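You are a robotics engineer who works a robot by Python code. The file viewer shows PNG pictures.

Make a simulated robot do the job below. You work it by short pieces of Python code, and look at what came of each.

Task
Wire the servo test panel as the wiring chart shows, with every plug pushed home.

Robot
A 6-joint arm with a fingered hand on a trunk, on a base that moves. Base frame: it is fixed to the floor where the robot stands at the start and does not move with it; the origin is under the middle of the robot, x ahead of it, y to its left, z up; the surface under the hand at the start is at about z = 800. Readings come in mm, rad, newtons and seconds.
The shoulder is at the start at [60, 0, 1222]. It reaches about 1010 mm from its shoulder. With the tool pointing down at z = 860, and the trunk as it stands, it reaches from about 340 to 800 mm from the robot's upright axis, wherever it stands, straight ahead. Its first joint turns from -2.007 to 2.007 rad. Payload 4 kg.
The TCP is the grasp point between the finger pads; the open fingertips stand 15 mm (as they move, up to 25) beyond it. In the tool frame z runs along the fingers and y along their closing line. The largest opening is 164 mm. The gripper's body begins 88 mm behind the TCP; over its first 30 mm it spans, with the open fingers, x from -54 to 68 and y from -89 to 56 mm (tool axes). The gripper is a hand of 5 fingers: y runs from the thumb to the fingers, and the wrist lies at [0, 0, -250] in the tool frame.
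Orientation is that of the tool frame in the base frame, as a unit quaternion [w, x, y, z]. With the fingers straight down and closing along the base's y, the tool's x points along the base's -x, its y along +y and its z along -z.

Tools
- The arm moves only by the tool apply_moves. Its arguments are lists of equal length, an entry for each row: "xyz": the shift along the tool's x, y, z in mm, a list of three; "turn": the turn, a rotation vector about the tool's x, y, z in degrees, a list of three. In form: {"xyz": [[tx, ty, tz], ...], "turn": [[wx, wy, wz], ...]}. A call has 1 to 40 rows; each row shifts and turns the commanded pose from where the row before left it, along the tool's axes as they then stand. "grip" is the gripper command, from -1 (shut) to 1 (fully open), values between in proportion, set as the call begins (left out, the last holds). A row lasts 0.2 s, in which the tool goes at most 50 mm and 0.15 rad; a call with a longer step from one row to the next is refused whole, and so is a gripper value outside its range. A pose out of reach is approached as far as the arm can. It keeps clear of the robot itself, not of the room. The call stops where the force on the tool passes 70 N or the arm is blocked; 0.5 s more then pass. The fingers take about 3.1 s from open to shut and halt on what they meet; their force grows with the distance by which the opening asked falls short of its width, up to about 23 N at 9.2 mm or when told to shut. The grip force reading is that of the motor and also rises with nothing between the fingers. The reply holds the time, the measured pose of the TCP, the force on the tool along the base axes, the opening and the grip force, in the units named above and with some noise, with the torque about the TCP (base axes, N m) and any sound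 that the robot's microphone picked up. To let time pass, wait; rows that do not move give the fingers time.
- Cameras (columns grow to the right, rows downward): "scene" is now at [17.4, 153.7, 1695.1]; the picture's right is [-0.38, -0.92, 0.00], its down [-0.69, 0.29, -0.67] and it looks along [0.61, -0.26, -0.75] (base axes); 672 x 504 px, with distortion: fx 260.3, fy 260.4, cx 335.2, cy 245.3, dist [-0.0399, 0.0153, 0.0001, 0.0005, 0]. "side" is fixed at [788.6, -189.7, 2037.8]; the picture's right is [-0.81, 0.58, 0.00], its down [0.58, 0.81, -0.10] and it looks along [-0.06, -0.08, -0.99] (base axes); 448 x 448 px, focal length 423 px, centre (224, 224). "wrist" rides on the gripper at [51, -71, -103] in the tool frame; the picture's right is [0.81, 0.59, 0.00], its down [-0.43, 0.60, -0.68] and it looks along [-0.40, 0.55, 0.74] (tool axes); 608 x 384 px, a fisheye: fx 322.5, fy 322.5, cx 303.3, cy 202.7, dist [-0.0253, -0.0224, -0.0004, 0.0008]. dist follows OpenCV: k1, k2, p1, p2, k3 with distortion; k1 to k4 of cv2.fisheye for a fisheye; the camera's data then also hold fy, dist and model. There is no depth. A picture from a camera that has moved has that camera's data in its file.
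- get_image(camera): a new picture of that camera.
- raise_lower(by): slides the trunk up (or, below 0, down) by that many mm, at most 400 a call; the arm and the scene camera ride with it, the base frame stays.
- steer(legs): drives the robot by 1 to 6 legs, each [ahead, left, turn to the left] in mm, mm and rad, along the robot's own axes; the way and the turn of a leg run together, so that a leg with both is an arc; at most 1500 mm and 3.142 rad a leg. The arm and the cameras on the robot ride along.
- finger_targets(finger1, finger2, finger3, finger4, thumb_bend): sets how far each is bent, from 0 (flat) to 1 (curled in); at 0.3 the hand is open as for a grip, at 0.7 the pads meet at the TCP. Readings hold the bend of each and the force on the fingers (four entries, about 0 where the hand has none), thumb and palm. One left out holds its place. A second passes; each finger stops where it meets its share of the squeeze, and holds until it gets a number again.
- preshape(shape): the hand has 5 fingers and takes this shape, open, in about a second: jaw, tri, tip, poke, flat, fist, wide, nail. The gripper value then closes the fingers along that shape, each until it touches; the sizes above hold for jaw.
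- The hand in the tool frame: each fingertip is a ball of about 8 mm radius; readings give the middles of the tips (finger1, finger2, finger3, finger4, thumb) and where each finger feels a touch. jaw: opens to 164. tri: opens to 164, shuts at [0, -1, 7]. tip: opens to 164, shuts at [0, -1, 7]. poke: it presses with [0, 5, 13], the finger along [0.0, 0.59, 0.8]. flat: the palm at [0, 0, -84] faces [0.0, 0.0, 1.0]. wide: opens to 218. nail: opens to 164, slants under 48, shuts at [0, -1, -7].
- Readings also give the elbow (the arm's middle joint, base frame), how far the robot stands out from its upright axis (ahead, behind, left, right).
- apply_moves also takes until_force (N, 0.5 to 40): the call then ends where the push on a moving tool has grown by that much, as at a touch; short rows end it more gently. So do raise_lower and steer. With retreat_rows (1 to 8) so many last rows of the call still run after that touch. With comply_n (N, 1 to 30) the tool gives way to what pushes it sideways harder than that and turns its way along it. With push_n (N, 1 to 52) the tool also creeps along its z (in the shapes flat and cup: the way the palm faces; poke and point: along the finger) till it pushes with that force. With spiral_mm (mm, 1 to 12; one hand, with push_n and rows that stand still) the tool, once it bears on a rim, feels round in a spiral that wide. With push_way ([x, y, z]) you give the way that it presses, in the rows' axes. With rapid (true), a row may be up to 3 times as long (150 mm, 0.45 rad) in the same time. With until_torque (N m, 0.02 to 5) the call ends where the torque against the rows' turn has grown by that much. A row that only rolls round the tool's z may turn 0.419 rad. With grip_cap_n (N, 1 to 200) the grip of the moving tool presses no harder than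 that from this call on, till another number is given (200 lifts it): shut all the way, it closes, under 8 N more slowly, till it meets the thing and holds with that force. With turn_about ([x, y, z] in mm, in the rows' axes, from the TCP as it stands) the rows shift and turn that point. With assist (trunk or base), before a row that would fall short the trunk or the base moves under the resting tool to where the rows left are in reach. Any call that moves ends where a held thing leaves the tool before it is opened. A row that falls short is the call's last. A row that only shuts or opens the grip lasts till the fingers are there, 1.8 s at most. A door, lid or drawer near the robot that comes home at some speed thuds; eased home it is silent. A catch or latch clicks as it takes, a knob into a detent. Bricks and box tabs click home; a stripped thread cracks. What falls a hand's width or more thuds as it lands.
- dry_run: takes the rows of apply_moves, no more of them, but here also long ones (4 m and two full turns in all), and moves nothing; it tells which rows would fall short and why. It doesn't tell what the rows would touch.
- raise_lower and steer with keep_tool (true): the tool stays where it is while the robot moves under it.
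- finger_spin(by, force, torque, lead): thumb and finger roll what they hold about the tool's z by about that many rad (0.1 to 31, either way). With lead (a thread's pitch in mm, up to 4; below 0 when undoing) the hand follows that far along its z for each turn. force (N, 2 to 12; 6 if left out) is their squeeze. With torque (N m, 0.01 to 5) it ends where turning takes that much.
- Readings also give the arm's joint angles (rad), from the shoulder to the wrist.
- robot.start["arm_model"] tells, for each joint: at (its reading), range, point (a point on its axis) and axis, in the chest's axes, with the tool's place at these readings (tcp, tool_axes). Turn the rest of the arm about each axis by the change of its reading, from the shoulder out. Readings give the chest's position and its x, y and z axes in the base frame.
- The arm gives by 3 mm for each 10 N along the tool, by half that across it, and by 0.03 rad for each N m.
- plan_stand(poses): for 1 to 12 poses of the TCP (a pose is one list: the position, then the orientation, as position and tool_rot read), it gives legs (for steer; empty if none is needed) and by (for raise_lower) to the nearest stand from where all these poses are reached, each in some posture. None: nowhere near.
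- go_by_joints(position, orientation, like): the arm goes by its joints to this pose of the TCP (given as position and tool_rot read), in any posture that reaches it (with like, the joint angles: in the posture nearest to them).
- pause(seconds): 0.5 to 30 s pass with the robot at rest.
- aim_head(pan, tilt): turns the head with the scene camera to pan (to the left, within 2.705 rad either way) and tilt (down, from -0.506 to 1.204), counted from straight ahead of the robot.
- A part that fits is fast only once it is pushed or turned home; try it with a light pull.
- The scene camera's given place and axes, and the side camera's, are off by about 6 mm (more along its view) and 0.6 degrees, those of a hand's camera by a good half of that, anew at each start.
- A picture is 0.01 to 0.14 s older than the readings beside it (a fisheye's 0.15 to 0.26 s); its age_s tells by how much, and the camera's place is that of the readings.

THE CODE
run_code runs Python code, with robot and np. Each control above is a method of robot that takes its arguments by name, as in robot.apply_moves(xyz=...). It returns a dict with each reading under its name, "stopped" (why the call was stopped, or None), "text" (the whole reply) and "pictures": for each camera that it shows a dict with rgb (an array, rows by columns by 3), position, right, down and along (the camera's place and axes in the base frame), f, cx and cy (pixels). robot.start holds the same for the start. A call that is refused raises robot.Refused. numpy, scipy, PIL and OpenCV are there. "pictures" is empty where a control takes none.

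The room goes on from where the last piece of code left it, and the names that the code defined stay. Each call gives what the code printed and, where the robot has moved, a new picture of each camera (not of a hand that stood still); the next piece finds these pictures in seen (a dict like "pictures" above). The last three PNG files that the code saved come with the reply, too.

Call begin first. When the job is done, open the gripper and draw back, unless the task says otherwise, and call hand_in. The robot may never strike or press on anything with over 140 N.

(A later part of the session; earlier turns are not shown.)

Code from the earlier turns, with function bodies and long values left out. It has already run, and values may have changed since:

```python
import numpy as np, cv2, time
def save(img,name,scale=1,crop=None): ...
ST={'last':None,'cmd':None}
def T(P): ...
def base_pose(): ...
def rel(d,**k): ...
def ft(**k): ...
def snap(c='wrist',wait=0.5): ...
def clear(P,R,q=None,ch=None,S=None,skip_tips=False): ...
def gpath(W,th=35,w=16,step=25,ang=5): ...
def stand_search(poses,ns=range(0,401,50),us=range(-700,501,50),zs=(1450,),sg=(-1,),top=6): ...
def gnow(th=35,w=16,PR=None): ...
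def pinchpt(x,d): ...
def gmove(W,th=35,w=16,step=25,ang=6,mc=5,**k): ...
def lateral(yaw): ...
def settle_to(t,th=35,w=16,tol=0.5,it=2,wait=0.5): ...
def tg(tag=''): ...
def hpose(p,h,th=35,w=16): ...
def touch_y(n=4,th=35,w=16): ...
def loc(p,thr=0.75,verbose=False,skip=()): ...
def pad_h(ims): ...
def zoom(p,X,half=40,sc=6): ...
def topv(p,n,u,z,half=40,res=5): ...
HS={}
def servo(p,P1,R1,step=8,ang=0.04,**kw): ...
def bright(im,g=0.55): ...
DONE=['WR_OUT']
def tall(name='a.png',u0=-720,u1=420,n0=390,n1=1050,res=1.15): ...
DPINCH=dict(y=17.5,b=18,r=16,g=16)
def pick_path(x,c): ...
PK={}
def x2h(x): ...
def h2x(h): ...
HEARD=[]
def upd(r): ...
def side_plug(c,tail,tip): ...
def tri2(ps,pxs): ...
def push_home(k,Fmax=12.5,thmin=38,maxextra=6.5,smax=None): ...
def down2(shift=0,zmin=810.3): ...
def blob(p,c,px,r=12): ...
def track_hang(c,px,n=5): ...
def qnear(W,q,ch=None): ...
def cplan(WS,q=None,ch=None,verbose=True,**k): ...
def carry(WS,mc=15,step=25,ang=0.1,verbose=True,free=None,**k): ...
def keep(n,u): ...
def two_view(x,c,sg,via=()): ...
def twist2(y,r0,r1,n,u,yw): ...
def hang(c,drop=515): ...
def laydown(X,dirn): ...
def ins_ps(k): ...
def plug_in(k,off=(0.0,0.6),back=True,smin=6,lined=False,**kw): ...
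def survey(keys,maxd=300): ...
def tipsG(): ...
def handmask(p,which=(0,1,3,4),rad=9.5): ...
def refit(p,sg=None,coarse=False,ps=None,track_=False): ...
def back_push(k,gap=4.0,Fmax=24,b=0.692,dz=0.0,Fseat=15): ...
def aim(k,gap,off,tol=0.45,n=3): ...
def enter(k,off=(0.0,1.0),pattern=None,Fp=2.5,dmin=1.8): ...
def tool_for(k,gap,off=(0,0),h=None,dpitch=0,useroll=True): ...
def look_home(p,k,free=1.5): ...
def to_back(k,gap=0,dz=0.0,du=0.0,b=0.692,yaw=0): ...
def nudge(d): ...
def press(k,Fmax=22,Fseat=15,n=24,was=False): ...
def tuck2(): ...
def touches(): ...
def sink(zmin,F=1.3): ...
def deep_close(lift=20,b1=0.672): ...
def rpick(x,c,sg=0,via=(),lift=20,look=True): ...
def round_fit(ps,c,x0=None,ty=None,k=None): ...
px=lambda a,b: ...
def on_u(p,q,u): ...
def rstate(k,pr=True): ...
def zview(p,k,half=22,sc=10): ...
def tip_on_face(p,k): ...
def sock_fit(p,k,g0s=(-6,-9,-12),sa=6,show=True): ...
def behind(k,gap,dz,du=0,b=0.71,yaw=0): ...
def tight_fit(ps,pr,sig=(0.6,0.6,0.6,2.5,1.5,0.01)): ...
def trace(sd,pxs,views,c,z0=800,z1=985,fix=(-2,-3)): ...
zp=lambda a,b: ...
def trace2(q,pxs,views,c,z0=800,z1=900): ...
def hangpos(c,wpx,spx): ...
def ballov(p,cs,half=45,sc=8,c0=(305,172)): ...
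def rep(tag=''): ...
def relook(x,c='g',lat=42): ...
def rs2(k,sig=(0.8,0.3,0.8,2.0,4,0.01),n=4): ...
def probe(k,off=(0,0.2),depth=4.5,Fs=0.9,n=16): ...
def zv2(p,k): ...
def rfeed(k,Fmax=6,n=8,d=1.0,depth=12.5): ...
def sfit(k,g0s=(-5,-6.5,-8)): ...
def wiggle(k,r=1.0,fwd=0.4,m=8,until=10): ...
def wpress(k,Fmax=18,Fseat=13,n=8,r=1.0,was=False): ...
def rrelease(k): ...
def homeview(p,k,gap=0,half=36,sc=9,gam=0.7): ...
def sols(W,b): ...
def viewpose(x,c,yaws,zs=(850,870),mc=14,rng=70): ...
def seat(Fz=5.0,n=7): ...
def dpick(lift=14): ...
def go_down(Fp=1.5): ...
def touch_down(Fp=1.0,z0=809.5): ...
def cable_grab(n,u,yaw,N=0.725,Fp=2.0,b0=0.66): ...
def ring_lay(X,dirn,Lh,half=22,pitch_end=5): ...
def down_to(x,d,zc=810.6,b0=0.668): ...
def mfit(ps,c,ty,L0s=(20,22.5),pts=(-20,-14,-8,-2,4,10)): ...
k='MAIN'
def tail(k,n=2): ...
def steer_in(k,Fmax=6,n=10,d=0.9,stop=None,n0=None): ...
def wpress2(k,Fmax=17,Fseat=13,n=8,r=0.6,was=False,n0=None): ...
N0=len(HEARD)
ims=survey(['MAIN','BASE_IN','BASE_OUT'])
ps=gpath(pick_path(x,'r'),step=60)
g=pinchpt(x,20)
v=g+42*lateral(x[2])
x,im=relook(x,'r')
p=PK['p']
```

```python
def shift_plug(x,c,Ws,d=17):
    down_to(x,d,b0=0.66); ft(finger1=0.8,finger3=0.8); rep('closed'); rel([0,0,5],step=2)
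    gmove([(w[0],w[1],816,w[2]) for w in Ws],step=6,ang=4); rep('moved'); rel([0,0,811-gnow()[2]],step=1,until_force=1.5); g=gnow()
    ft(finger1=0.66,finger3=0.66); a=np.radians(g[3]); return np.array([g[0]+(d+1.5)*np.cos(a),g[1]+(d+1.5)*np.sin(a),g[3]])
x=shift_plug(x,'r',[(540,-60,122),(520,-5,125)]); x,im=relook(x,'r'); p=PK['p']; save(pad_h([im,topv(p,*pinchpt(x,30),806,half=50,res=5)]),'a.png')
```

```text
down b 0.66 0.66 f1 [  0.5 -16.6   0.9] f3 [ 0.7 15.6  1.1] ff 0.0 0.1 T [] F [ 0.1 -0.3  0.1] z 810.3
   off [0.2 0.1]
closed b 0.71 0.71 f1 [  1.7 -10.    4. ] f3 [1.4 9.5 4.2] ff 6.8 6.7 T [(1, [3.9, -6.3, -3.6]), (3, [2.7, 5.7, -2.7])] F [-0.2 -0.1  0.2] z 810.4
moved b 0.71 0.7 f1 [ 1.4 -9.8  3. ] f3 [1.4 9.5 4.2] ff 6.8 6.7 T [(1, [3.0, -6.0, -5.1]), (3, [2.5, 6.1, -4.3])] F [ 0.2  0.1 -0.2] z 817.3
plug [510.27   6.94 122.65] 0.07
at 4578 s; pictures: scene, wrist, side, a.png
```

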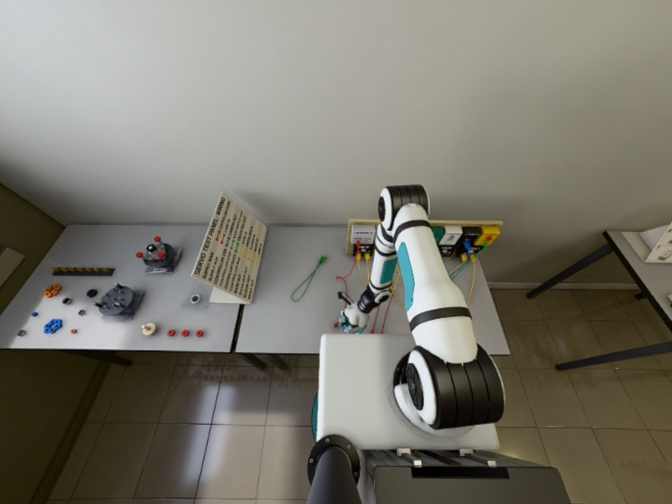

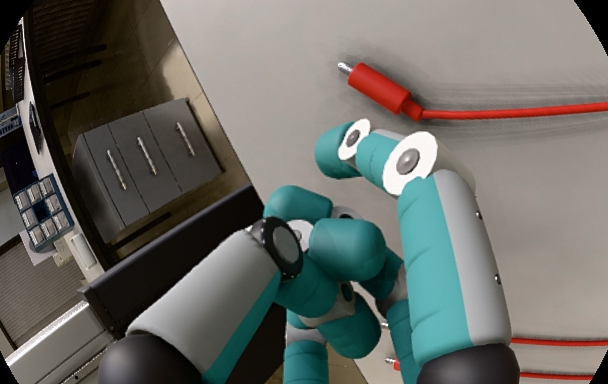

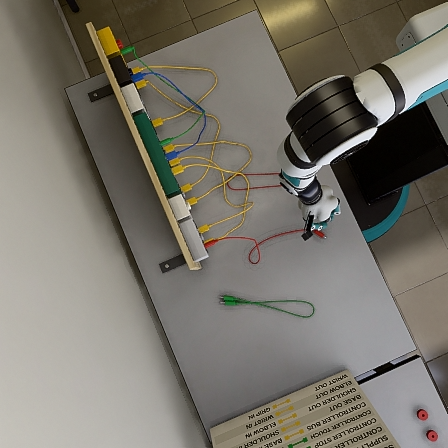

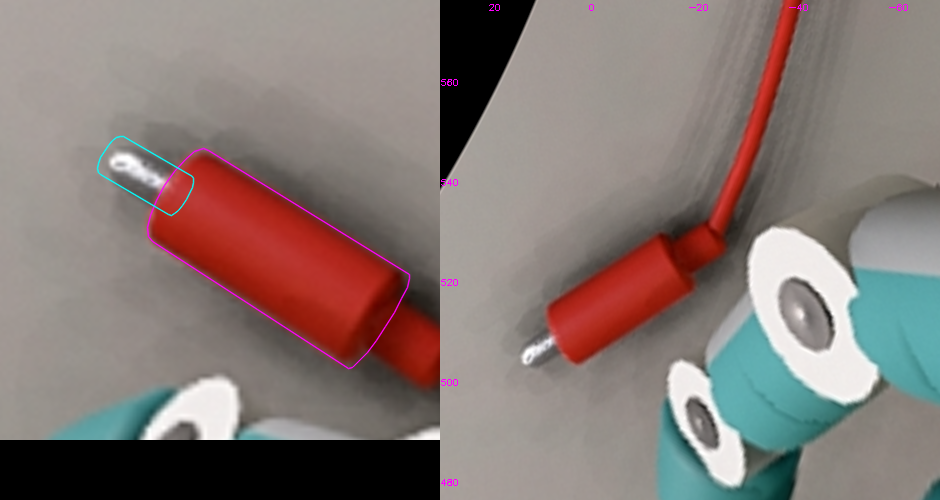

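```python
def relief_pick(x,c,d=34):
    down_to(x,d); s0=snap(wait=0); ft(finger1=0.8,finger3=0.8); rep('closed'); rel([0,0,3],step=1); rel([0,0,9],step=3); rep('up')
    ty=touch_y(4); ims=[bright(zoom(s0,(290,165),60,4),.8)]
    if ty is not None: ims.append(mfit([snap()],c,ty,L0s=(33,36),pts=(-8,-2,4)))
    save(pad_h(ims),'a.png'); return ty is not None
relief_pick(x,'r'); k='POWER'
QS,PS,m,c_=cplan([((540,-25,880,120),0),((580,-60,950,85),0),((620,-130,990,40),0),((660,-200,1000,10),0)])
```

```text
down b 0.66 0.66 f1 [  0.8 -16.1  -0.3] f3 [ 0.4 15.5  1.4] ff 0.0 0.0 T [] F [0.1 0.2 0.3] z 809.6
   off [ 1.1 -0.4]
closed b 0.72 0.72 f1 [ 1.5 -7.8  6.7] f3 [1.8 6.7 7.9] ff 7.6 7.3 T [(1, [4.3, -2.6, -1.5]), (3, [2.8, 2.6, -1.1])] F [-0.2 -0.1 -0.3] z 809.6
up b 0.72 0.72 f1 [ 1.5 -7.8  6.7] f3 [1.8 6.7 7.9] ff 7.7 7.3 T [(1, [4.2, -3.1, -1.5]), (3, [2.9, 2.5, -0.4])] F [-0.4  0.2 -0.1] z 822.4
  fit [37.3 -0.6 -1.1 12.9  2.5 -0. ] e 0.25 n 122
  fit [37.2 -0.4 -1.3 12.4  2.  -0. ] e 0.26 n 122
carry 26 rows margin 0.21 {'table': 39.8} yaw 122..10 (span 112) pitch -1..1 roll 2 q [ 0.16  0.96  2.34 -0.28 -0.77 -2.59]
at 4595 s; pictures: scene, wrist, side, a.png
```

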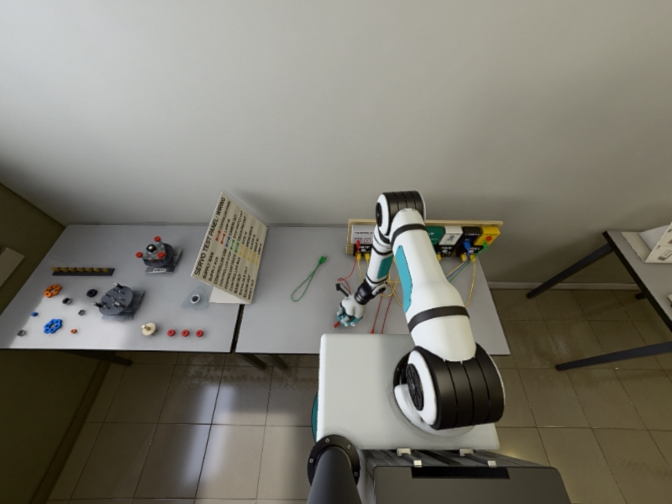

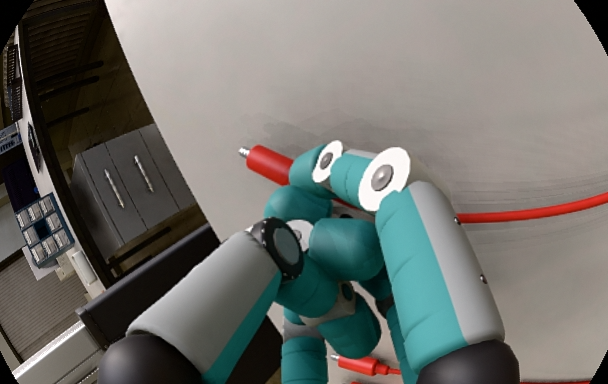

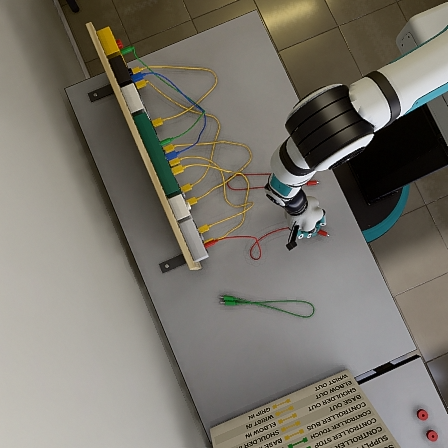

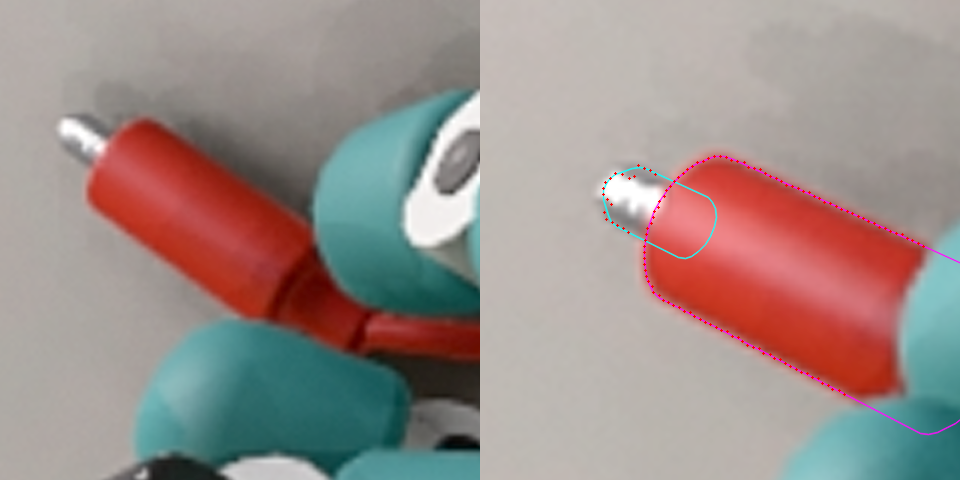

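```python
def put_back(c):
    g=gnow(); O,A=hpose(snap(wait=0),HS['h']); x=np.r_[T(O)[:2],g[3]+h2x(HS['h'])[3]]
    rel([0,0,809.5-gnow()[2]],step=1.5,until_force=1.2); ft(finger1=0.69,finger3=0.69); ft(finger1=0.66,finger3=0.66); return x
x=put_back('r'); x,im=relook(x,'r'); x[2]=x[2]; 
print(sols((*pinchpt(x,37),811,x[2]),base_pose()[0])); relief_pick(x,'r',d=37)
```

```text
plug [501.17  -1.44 148.32] 0.07
[(0.75, [-0.19, 1.53, 1.53, 0.68, 0.67, 0.71]), (0.4, [-0.19, 1.53, 1.53, -2.46, -0.67, -2.43])]
down b 0.66 0.66 f1 [ -0.  -15.7  -0.2] f3 [ 0.7 15.9  1. ] ff 0.0 0.0 T [] F [ 0.3 -0.3 -0. ] z 810.7
   off [ 0.5 -0.6]
closed b 0.73 0.73 f1 [ 2.9 -5.6  9. ] f3 [2.2 5.2 8.4] ff 0.0 0.0 T [] F [0.2 0.1 0.1] z 810.7
up b 0.73 0.73 f1 [ 2.9 -5.6  9. ] f3 [2.2 5.2 8.4] ff 0.0 0.1 T [] F [-0.1  0.3  0.4] z 822.4
at 4618 s; pictures: scene, wrist, side, a.png
```

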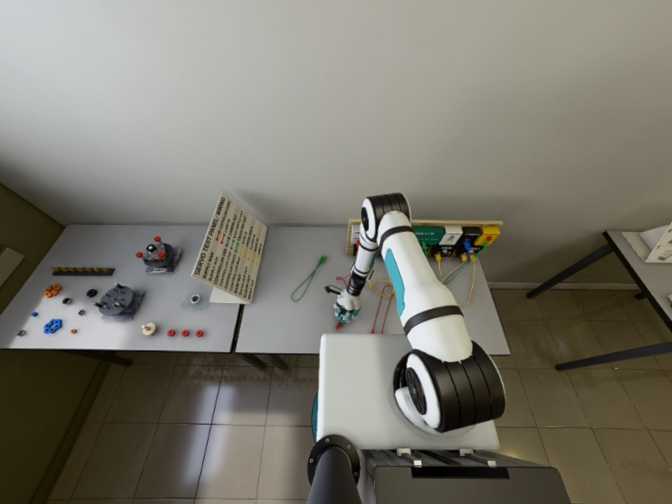

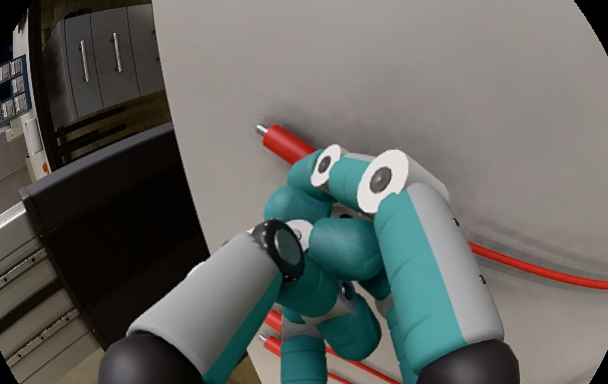

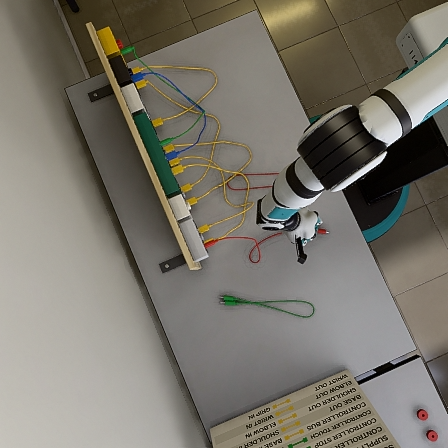

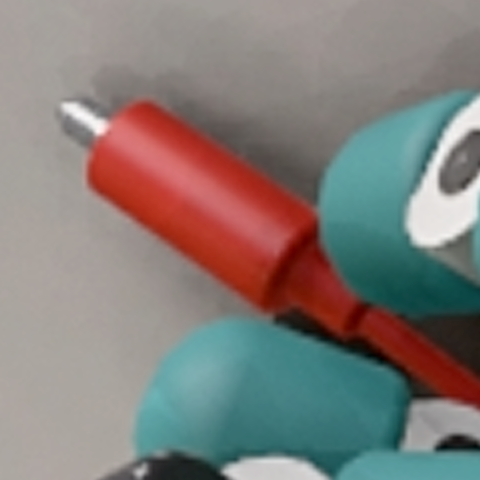

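```python
def down_to(x,d,zc=809.6,b0=0.668):
    g=pinchpt(x,d)
    if abs(ST['last']['bend'][0]-b0)>0.006: ft(finger1=b0,finger3=b0)
    gmove([(*g,843,x[2]),(*g,826,x[2])]); settle_to([*g,826],tol=0.6); rel([0,0,812.5-gnow()[2]],step=1.5,until_force=1.6)
    for i in range(12):
        r=upd(robot.pause(seconds=0.5)); gn=gnow(); e=g-gn[:2]; tch=T(r['mean force'])[2]>1.0 and len(touches())>0
        if tch: nudge([0,0,0.5]); zc=gn[2]+0.3; continue
        if gn[2]<zc+0.3 and np.hypot(*e)<0.9: break
        nudge([*(e*0.6 if np.hypot(*e)>0.7 else (0,0)),-float(np.clip(gn[2]-zc,0,0.7))])
    rep('down'); print('   off',(gnow()[:2]-g).round(1))
x,im=relook(x,'r'); relief_pick(x,'r',d=31.5)
```

```text
plug [499.16  -0.49 148.34] 0.06
down b 0.66 0.66 f1 [  0.9 -15.5   0.2] f3 [-0.  15.3  0.5] ff 0.5 0.1 T [(1, [1.9, -13.0, -10.4])] F [0.4 0.3 0.7] z 809.6
   off [0.3 0.4]
closed b 0.72 0.74 f1 [-0.4 -7.4  5.8] f3 [1.2 2.6 9.1] ff 0.1 0.0 T [] F [-0.1 -0.2 -0. ] z 809.5
up b 0.72 0.74 f1 [-0.4 -7.4  5.8] f3 [1.2 2.6 9.1] ff 0.1 0.0 T [] F [ 0.4 -0.  -0.2] z 821.9
at 4639 s; pictures: scene, wrist, side, a.png
```

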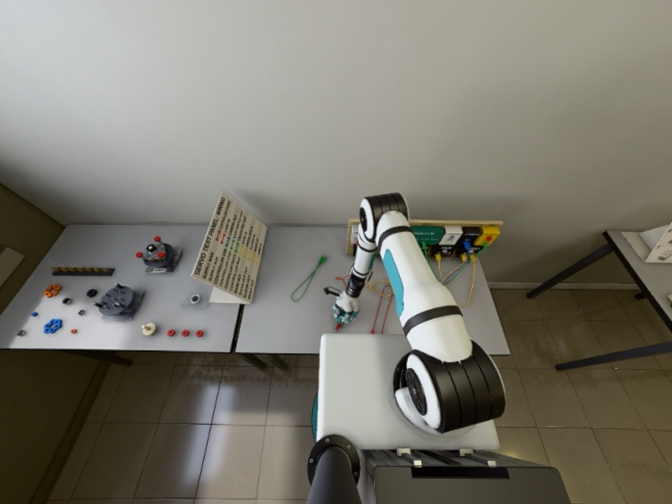

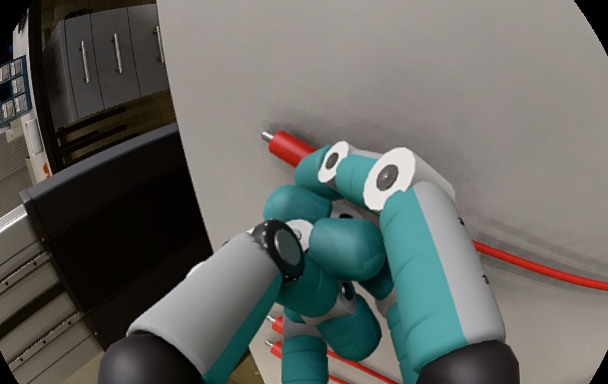

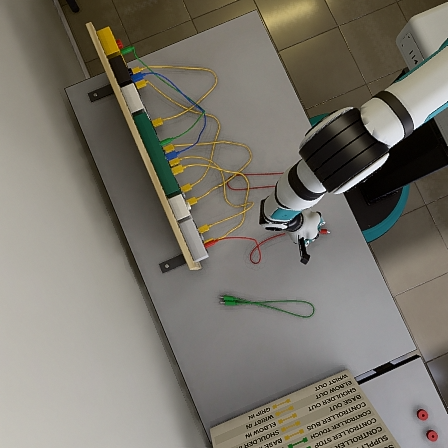

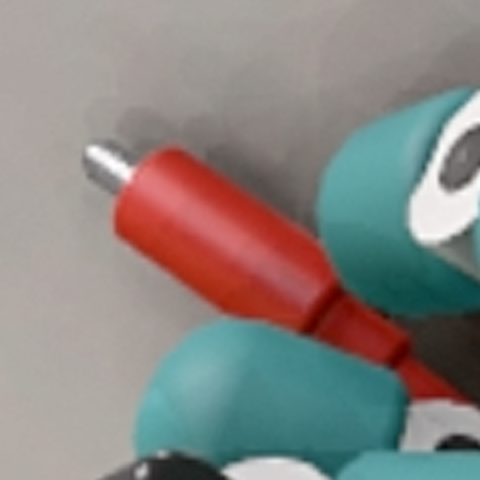

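```python
def relief_pick2(x,c,d=34,zc=807.9,L0s=(33,36)):
    down_to(x,d,b0=0.66,zc=810.2); s0=snap(wait=0)
    for i in range(5):
        nudge([0,0,-0.8]); r=upd(robot.pause(seconds=0.5))
        if T(r['mean force'])[2]>2.8 and len(touches())>1: break
    rep('preload'); ft(finger1=0.8,finger3=0.8); rep('half')
    for i in range(5):
        z=gnow()[2]
        if abs(z-zc)<0.45 or (T(ST['last']['mean force'])[2]>1.0 and z>zc): break
        nudge([0,0,float(np.clip(zc-z,-.7,.7))]); upd(robot.pause(seconds=0.5))
    rep('level'); s1=snap(wait=0); ft(finger1=0.8,finger3=0.8); rep('closed'); rel([0,0,3],step=1); rel([0,0,11],step=3); rep('up')
    ty=touch_y(4); ims=[bright(zoom(q,(290,165),60,4),.8) for q in (s0,s1)]
    if ty is not None: ims.append(mfit([snap()],c,ty,L0s=L0s,pts=(-8,-2,4)))
    save(pad_h(ims),'a.png'); return ty is not None
x,im=relook(x,'r'); relief_pick2(x,'r')
```

```text
plug [495.93  -0.56 151.86] 0.06
down b 0.66 0.66 f1 [ -0.2 -15.5   0.2] f3 [ 0.7 14.5 -0.4] ff 0.0 0.1 T [] F [ 0.4 -0.5  0.7] z 810.0
   off [ 0.1 -0. ]
preload b 0.68 0.67 f1 [ -0.4 -12.1   0.5] f3 [ 0.5 12.4  0.7] ff 1.4 4.3 T [(1, [1.9, -9.1, -9.3]), (3, [3.2, 11.2, -9.8])] F [-0.1 -0.4  5. ] z 809.0
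half b 0.72 0.72 f1 [ 1.2 -7.   5.7] f3 [0.9 7.  5.4] ff 4.1 3.6 T [(1, [3.8, -4.1, -2.0]), (3, [4.0, 2.7, -0.1])] F [0.  0.1 0. ] z 807.8
level b 0.72 0.72 f1 [ 1.2 -7.   5.7] f3 [0.9 7.  5.4] ff 4.2 3.6 T [(1, [3.8, -4.6, -2.0]), (3, [4.2, 1.8, 1.2])] F [-0.1 -0.2  0. ] z 807.8
closed b 0.72 0.72 f1 [ 1.5 -6.1  7.2] f3 [1.3 6.1 5.9] ff 9.0 8.7 T [(1, [5.8, -3.6, -0.5]), (3, [4.0, 2.3, -0.0])] F [ 0.3  0.1 -0.4] z 807.8
up b 0.72 0.72 f1 [ 1.5 -6.1  7.2] f3 [1.3 6.1 5.9] ff 8.9 8.7 T [(1, [5.6, -3.9, -0.6]), (3, [4.4, 2.2, -0.9])] F [ 0.2  0.  -0.6] z 820.3
  fit [36.6 -0.7 -0.2  1.8 -1.7  0. ] e 0.20 n 142
  fit [36.7 -0.3 -0.6  1.5 -2.2  0. ] e 0.20 n 142
at 4671 s; pictures: scene, wrist, side, a.png
```

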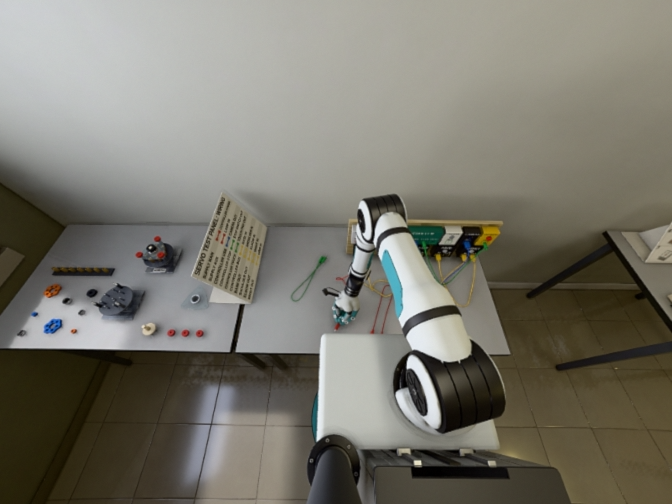

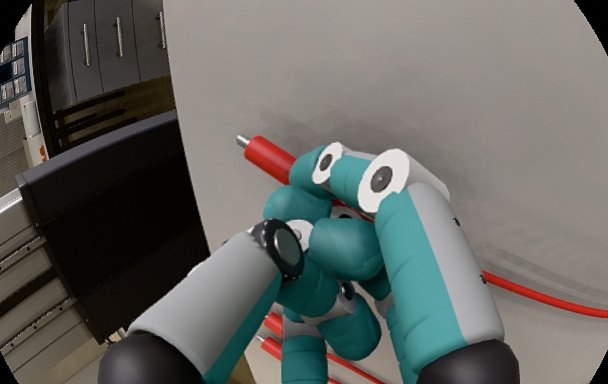

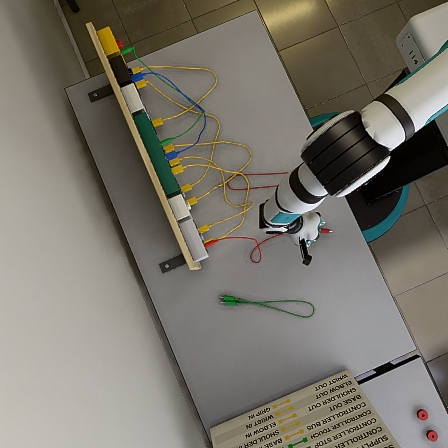

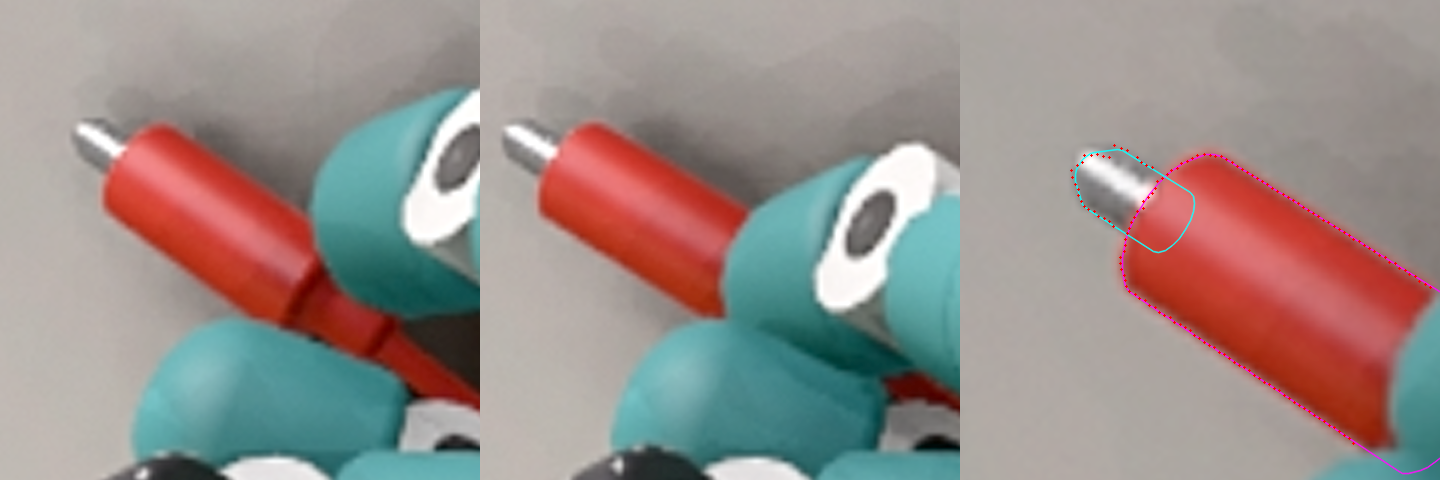

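```python
for W in [(535,-25,870,140),(570,-50,940,105),(600,-100,990,65),(640,-170,1005,25),(680,-230,1000,0)]:
    carry([(W,0)],step=12,ang=0.07,verbose=False); rep()
    if len(touches())<2: break
print(ST['last']['joint angles']); save(mfit([snap()],'r',touch_y(4),L0s=(33,36),pts=(-12,-4,4)),'a.png')
```

```text
b 0.72 0.72 f1 [ 1.5 -6.1  7.2] f3 [1.3 6.1 5.9] ff 9.1 8.8 T [(1, [5.5, -3.3, -0.4]), (3, [4.9, 2.3, -0.8])] F [ 0.1 -0.2  0.1] z 871.5
 b 0.72 0.72 f1 [ 1.5 -6.1  7.2] f3 [1.3 6.1 5.9] ff 9.2 9.2 T [(1, [4.4, -3.9, -1.1]), (3, [5.2, 2.7, -0.6])] F [ 0.1 -0.  -0.4] z 940.3
 b 0.72 0.72 f1 [ 1.5 -6.1  7.2] f3 [1.3 6.1 5.9] ff 9.4 9.3 T [(1, [3.7, -2.7, -1.8]), (3, [5.0, 2.4, -0.0])] F [-0.2 -0.2 -0.2] z 989.3
 b 0.72 0.72 f1 [ 1.5 -6.1  7.2] f3 [1.3 6.1 5.9] ff 9.4 9.3 T [(1, [3.7, -3.5, -1.8]), (3, [4.9, 2.6, -1.4])] F [ 0.   0.3 -0.3] z 1005.5
 b 0.72 0.72 f1 [ 1.5 -6.1  7.2] f3 [1.3 6.1 5.9] ff 9.5 9.4 T [(1, [4.2, -3.4, -1.6]), (3, [3.7, 2.9, -1.8])] F [ 0.5  0.2 -0.4] z 1000.7
[0.159, 0.956, 0.0, 2.297, -0.141, -0.716, -2.541]
  fit [36.5 -0.2 -1.1 -0.5 -5.3  0. ] e 0.22 n 154
  fit [36.5 -0.1 -1.1 -0.4 -5.1  0. ] e 0.22 n 154
at 4687 s; pictures: scene, wrist, side, a.png
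```

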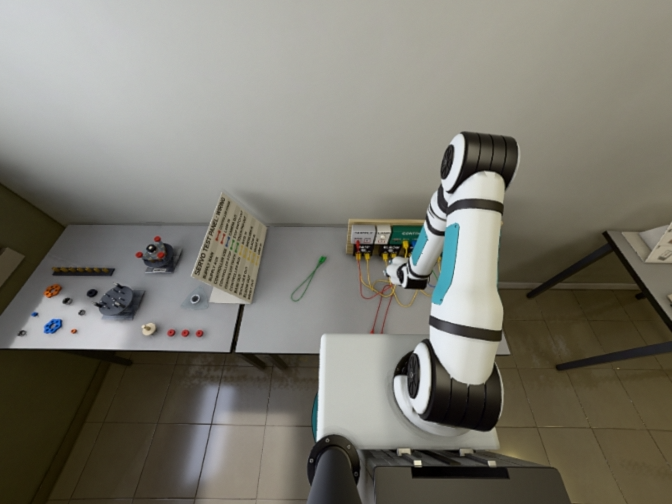

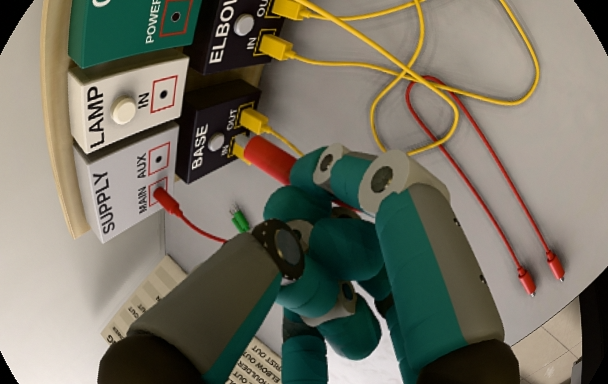

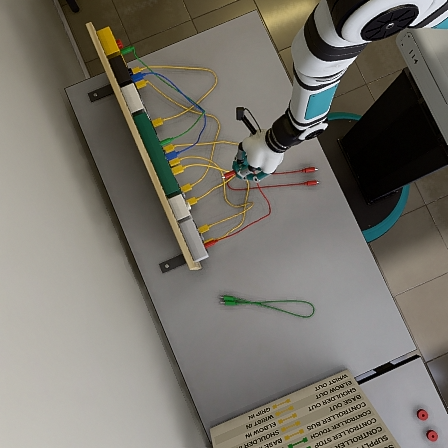

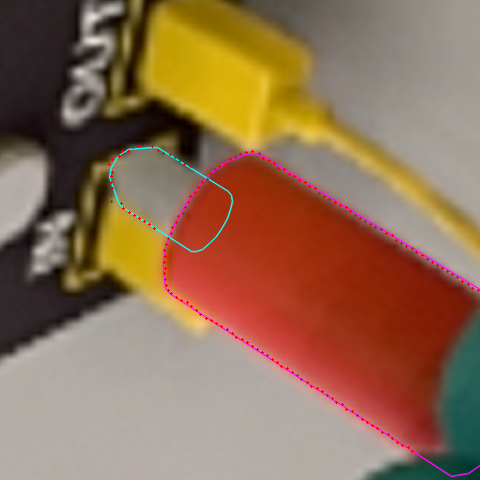

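```python
k='POWER'; gmove([(715,-258,982,0)],step=8); keep(245,-120); rep(); p,im=rs2(k); servo(p,*tool_for(k,20),step=6); p,im2=rs2(k); save(pad_h([im,im2]),'a.png')
for gap in (4,-4,-9,-13): P,R=tool_for(k,gap); print(gap,{a:round(b,1) for a,b in clear(P,R).items() if b<25})
```

```text
base (array([ 245.61, -121.45]), np.float64(-0.007494233401443007)) None
None [ 715.27 -259.56  981.79   -0.12   -0.1    -0.06] [0.466, 1.023, 0.0, 2.267, -0.393, -0.749, -2.613]
 b 0.72 0.72 f1 [ 1.5 -6.1  7.2] f3 [1.3 6.1 5.9] ff 9.4 9.5 T [(1, [4.0, -3.4, -1.4]), (3, [4.1, 2.9, -1.5])] F [-0.1  0.3 -0.3] z 981.5
touch [[4.0, -2.8, -1.0], [3.9, 3.1, -1.6]] yaw 0.1 fit [36.7  0.  -1.1 -0.5 -5.   0. ] e 0.20 n 150 
   tip [-70.    0.4  13.2  -0.3  -5.   -0. ] nl 3 ff [9.3, 0.0, 9.6] {}
touch [[4.2, -3.4, -0.7], [3.9, 3.3, -1.6]] yaw 3.0 fit [36.1 -0.2  0.1 -1.2 -4.5  0. ] e 0.27 n 137 
   tip [-20.7   0.7   1.4  -0.8   0.4  -0. ] nl 2 ff [9.4, 0.0, 9.5] {}
4 {'pBUS': 24.9}
-4 {'pBUS': 19.3}
-9 {'pBUS': 16.4}
-13 {'mods': 21.8, 'pBUS': 14.2}
at 4698 s; pictures: scene, wrist, side, a.png
```

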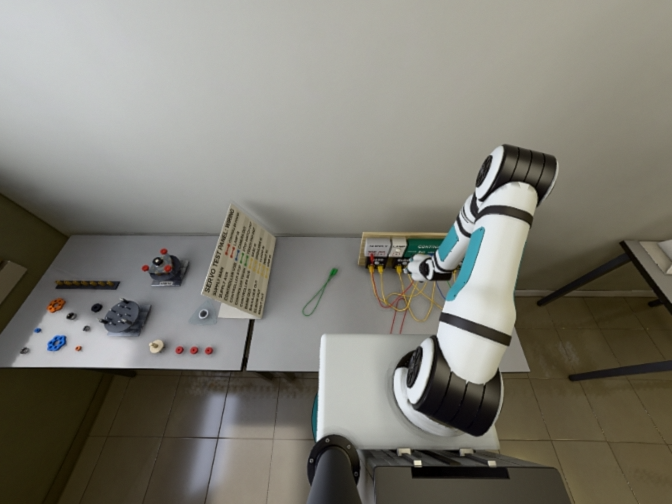

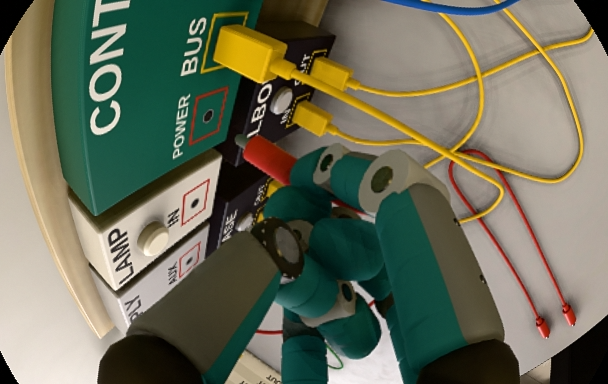

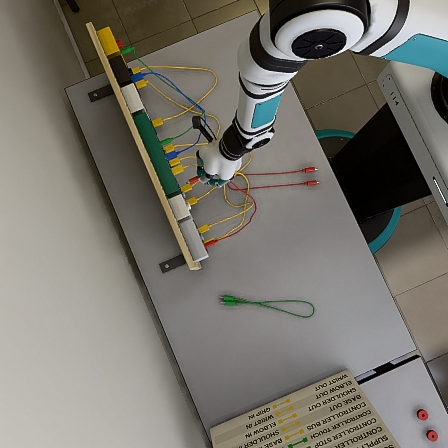

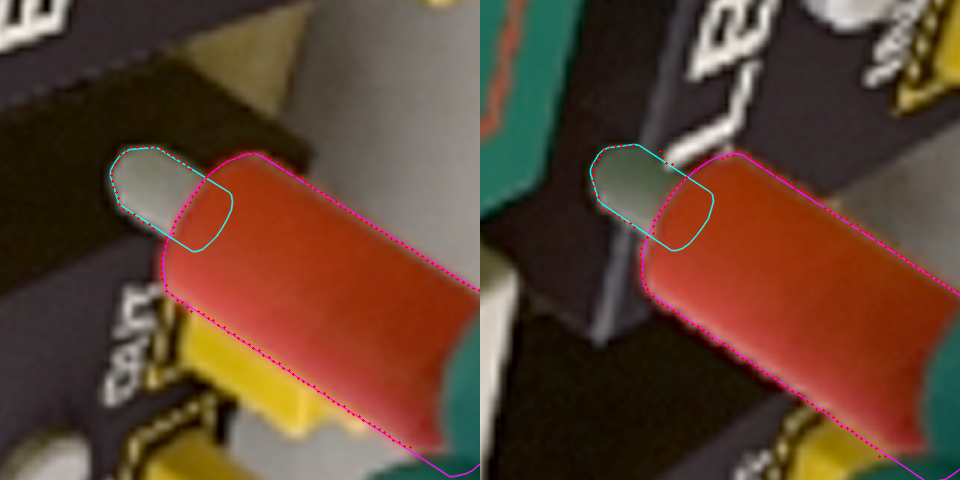

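```python
HS['h']=x2h(np.array([36.6,-0.1,-0.9,-0.6,-5.0,0])); servo(p,*tool_for(k,3.5,(0,0.2)),step=5); p=probe(k,depth=6,n=18); save(zv2(p,k),'a.png')
```

```text
tip [-4.3 -0.8 -0.3] nl 1 F [-0.2  0.  -0.2] ff 9.4 9.4 [[3.7, -3.3, -1.2], [3.9, 3.2, -1.8]]
  tip [-3.3 -0.7 -0.1] nl 1 F [-0.2 -0.   0. ] ff 9.4 9.4 [[4.2, -3.4, -1.7], [4.0, 2.8, -1.9]]
  tip [-3.3 -0.8 -0.1] nl 1 F [ 0.1 -0.1 -0.4] ff 9.3 9.6 [[3.4, -2.6, -0.9], [4.2, 2.4, -2.3]]
  tip [-2.4  0.3  0.2] nl 1 F [ 0.1  0.  -0.4] ff 9.3 9.5 [[4.0, -2.8, -1.6], [3.3, 2.6, -1.4]]
  tip [-1.4  0.4  0.3] nl 1 F [0.2 0.3 0.1] ff 9.4 9.5 [[3.3, -3.3, -1.6], [4.3, 3.7, -1.5]]
  tip [-1.3  0.8 -0.8] nl 1 F [0.1 0.2 0. ] ff 9.4 9.6 [[4.9, -2.8, -1.7], [4.8, 3.4, -1.3]]
  tip [-0.2 -0.3  0.3] nl 1 F [-0.2  0.3  0. ] ff 9.3 9.5 [[4.6, -3.2, -0.5], [3.8, 2.5, -1.6]]
  tip [ 0.7 -0.4  0.1] nl 1 F [-0.4  0.9  0.2] ff 9.3 10.5 [[3.6, -2.7, -1.8], [5.8, 2.9, -0.6]]
  tip [ 1.5 -0.3  0.2] nl 1 F [-1.6  0.1  0.4] ff 9.6 11.1 [[4.1, -3.2, -1.8], [5.4, 3.3, -1.7]]
at 4708 s; pictures: scene, wrist, side, a.png
```

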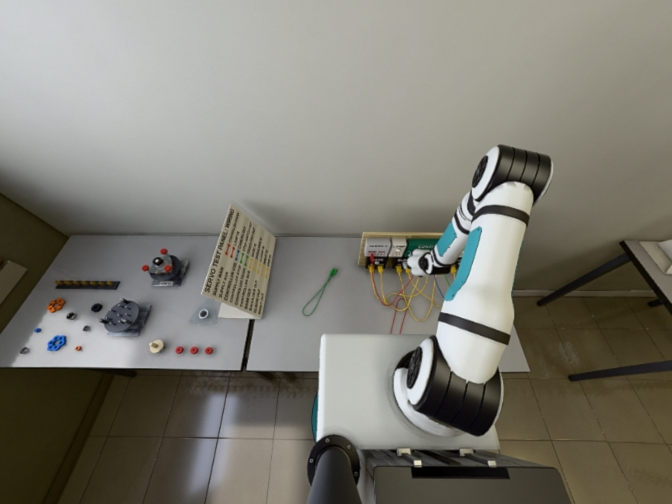

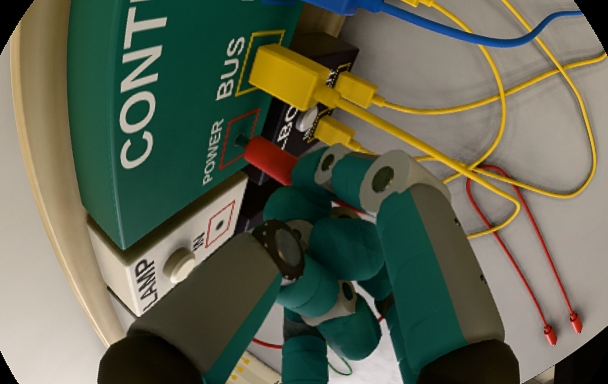

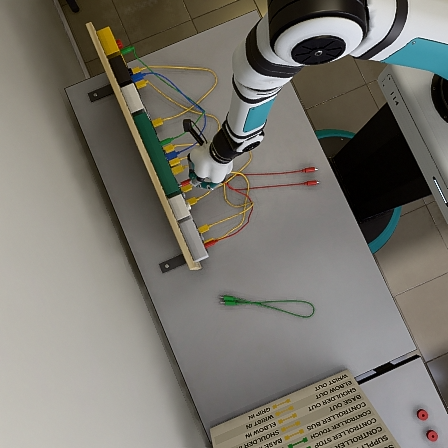

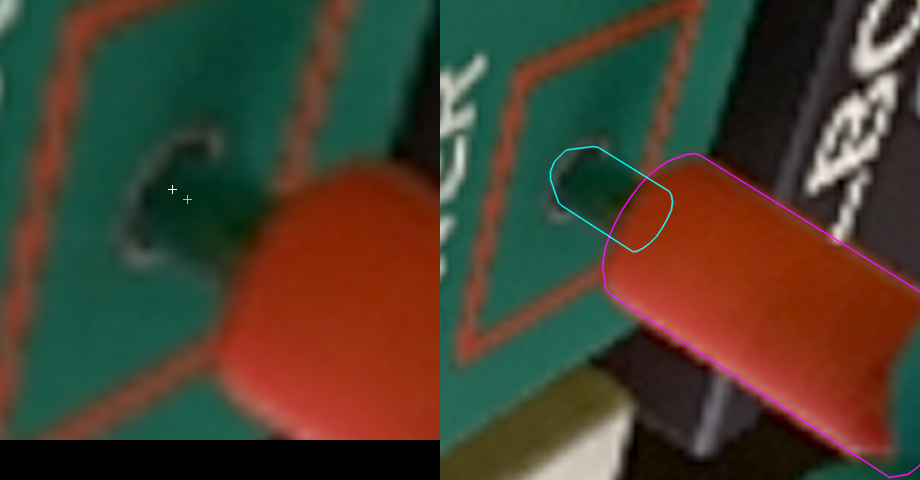

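```python
N0=len(HEARD); p=steer_in(k,Fmax=5.5,n=12,n0=N0); x,im=sock_fit(p,k,g0s=(-3,-5,-7)); save(pad_h([im,zview(p,k)]),'a.png')
```

```text
tail [-41.    0.1  -0.4] F [-2.   0.6  0.4] ff 9.7 0.0 11.1 {'pBUS': 20.4} 
  tail [-40.9   0.   -0.7] F [-2.2  0.2  0.2] ff 9.8 0.0 11.0 {'pBUS': 21.0} 
  tail [-39.6   0.5  -0.1] F [-2.7  0.3  0.6] ff 9.6 0.0 11.0 {'pBUS': 18.8} 
  tail [-38.5   0.3   0.4] F [-3.6  0.9  0.9] ff 10.1 0.1 13.2 {'pBUS': 18.9} 
  tail [-37.   -0.3  -0.6] F [-4.7  0.3  1.2] ff 11.5 0.0 13.6 {'pBUS': 17.9} 
  tail [-38.    0.1  -0.8] F [-5.   1.1  0.8] ff 9.9 0.0 12.9 {'pBUS': 17.7} 
  tail [-37.3  -0.4  -0.4] F [-5.9  0.7  0.6] ff 10.4 0.0 12.1 {'pBUS': 17.6} 
POWER gap 6.2 off [-0.2  0.1] yaw 9.0 pitch 9.3 e 0.24
at 4719 s; pictures: scene, wrist, side, a.png
```

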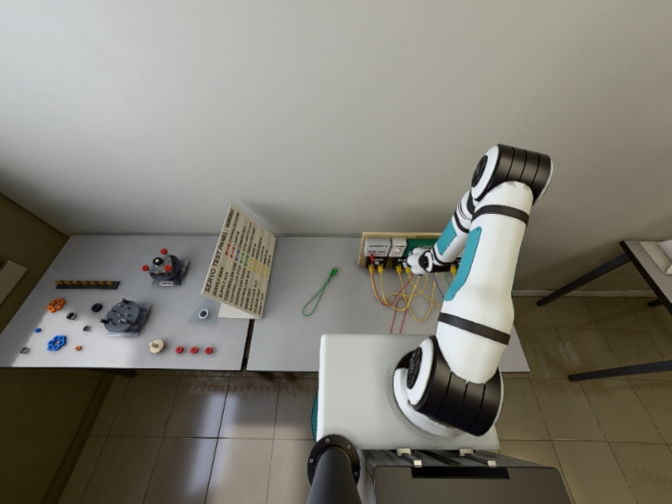

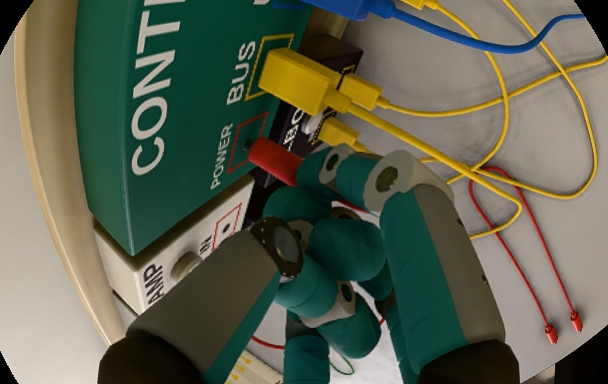

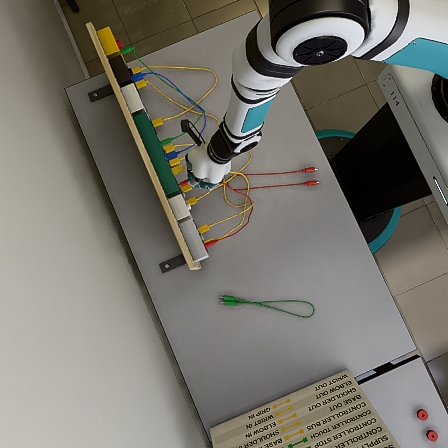

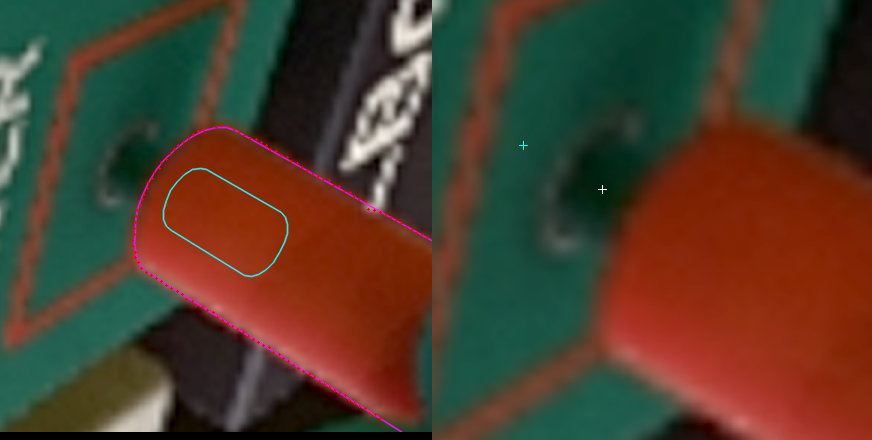

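```python
print(wpress2(k,n=6,n0=N0,Fseat=12)); x,im=sfit(k,(0,-2,-4)); save(im,'a.png'); tg()
```

```text
G [-39.   -0.1   3. ] tail [-35.3  -1.1  -0.2] F [-6.9  0.2  1. ] ff 11.9 0.0 12.9 {'pBUS': 16.3}  
  G [-39.   -0.5   4. ] tail [-35.3  -1.   -0.1] F [-8.6  1.2  1.2] ff 11.2 0.0 13.6 {'pBUS': 16.2}  
  G [-37.4  -0.3   4. ] tail [-34.4  -1.    0.6] F [-9.2  0.   1.4] ff 13.0 0.0 12.5 {'pBUS': 15.6}  
  G [-34.6   0.6   3.9] tail [-32.2   0.1  -0.1] F [-9.3 -0.2  1.2] ff 10.9 0.0 10.0 {'mods': 22.2, 'pBUS': 15.0}  
   [4735.1] heard: snap
  G [-32.6  -0.3   3.8] tail [-30.2  -0.3  -0.6] F [-9.3  1.9  1.5] ff 10.4 0.0 13.7 {'mods': 20.3, 'pBUS': 13.9} * 
  G [-33.1   1.5   4.8] tail [-31.2   0.4   0.9] F [-11.7   0.2   1.8] ff 13.3 0.1 12.9 {'mods': 20.7, 'pBUS': 15.6} * 
True
POWER gap 1.3 off [0.1 1.7] yaw 2.9 pitch 3.7 e 0.35
   G [-33.6    1.56   4.8 ] nl 0
 b [0.71, 0.82, 0.71, 0.94, 1.0] f3 [-2.37  6.67  2.37] f1 [-2.82 -7.45  2.79] ff [12.4, 0.1, 11.4, 0.0, 0.0]
at 4744 s; pictures: scene, wrist, side, a.png
```

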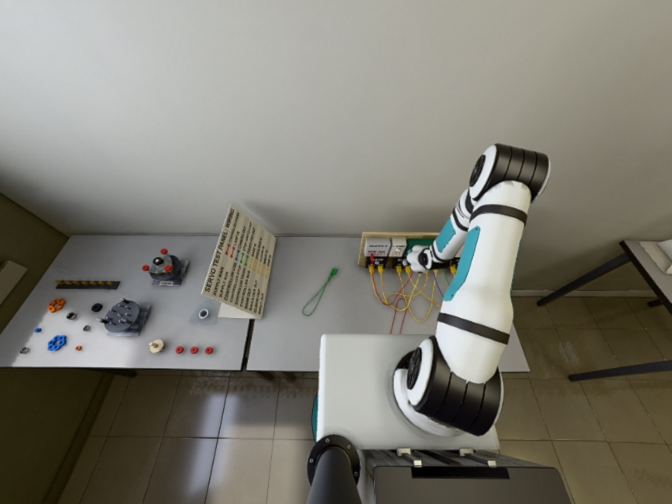

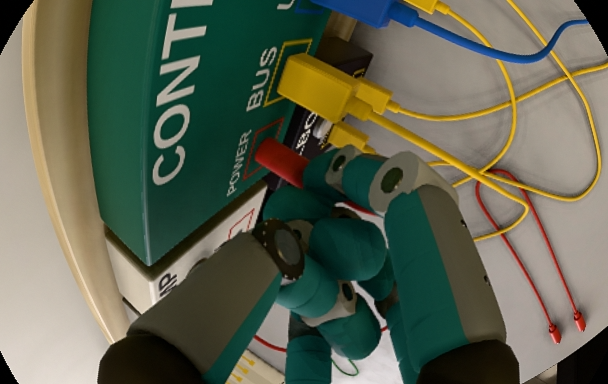

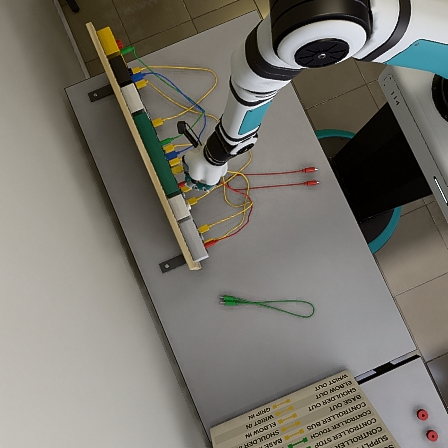

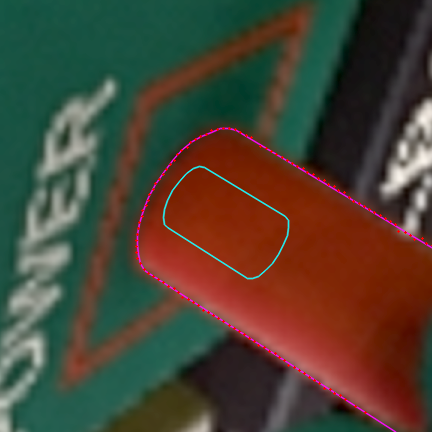

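```python
wpress2(k,n=2,n0=N0,Fseat=13,r=0.4); rrelease(k); ims=survey(['POWER','BUS','ELB_IN','ELB_OUT']); p=snap(); loc(p,thr=0.68,skip=DONE,verbose=True); save(pad_h(ims+[homeview(p,k,sc=6)]),'a.png')
```

```text
G [-32.1   1.4   5.6] tail [-30.5   1.3   0.7] F [-12.1   1.1   1.6] ff 12.3 0.0 13.4 {'mods': 19.7, 'pBUS': 15.3} * 
  G [-31.2   1.4   6.2] tail [-29.    1.6   1. ] F [-15.8   1.5   3.4] ff 14.5 0.1 15.9 {'mods': 18.7, 'pBUS': 14.6} * 
nl 1 ['POWER 0.0 (p0.7 e0.28)', 'BUS -0.8 (p-2.7 e0.39)', 'ELB_IN -0.4 (p-0.0 e0.21)', 'ELB_OUT -1.1 (p-0.3 e0.34)']
loc [('AUX', 0.72), ('LAMP', 0.81)] [-0.22 -0.39 -0.02] [-0.09 -0.08 -0.04] res 0.075
at 4766 s; pictures: scene, wrist, side, a.png
```

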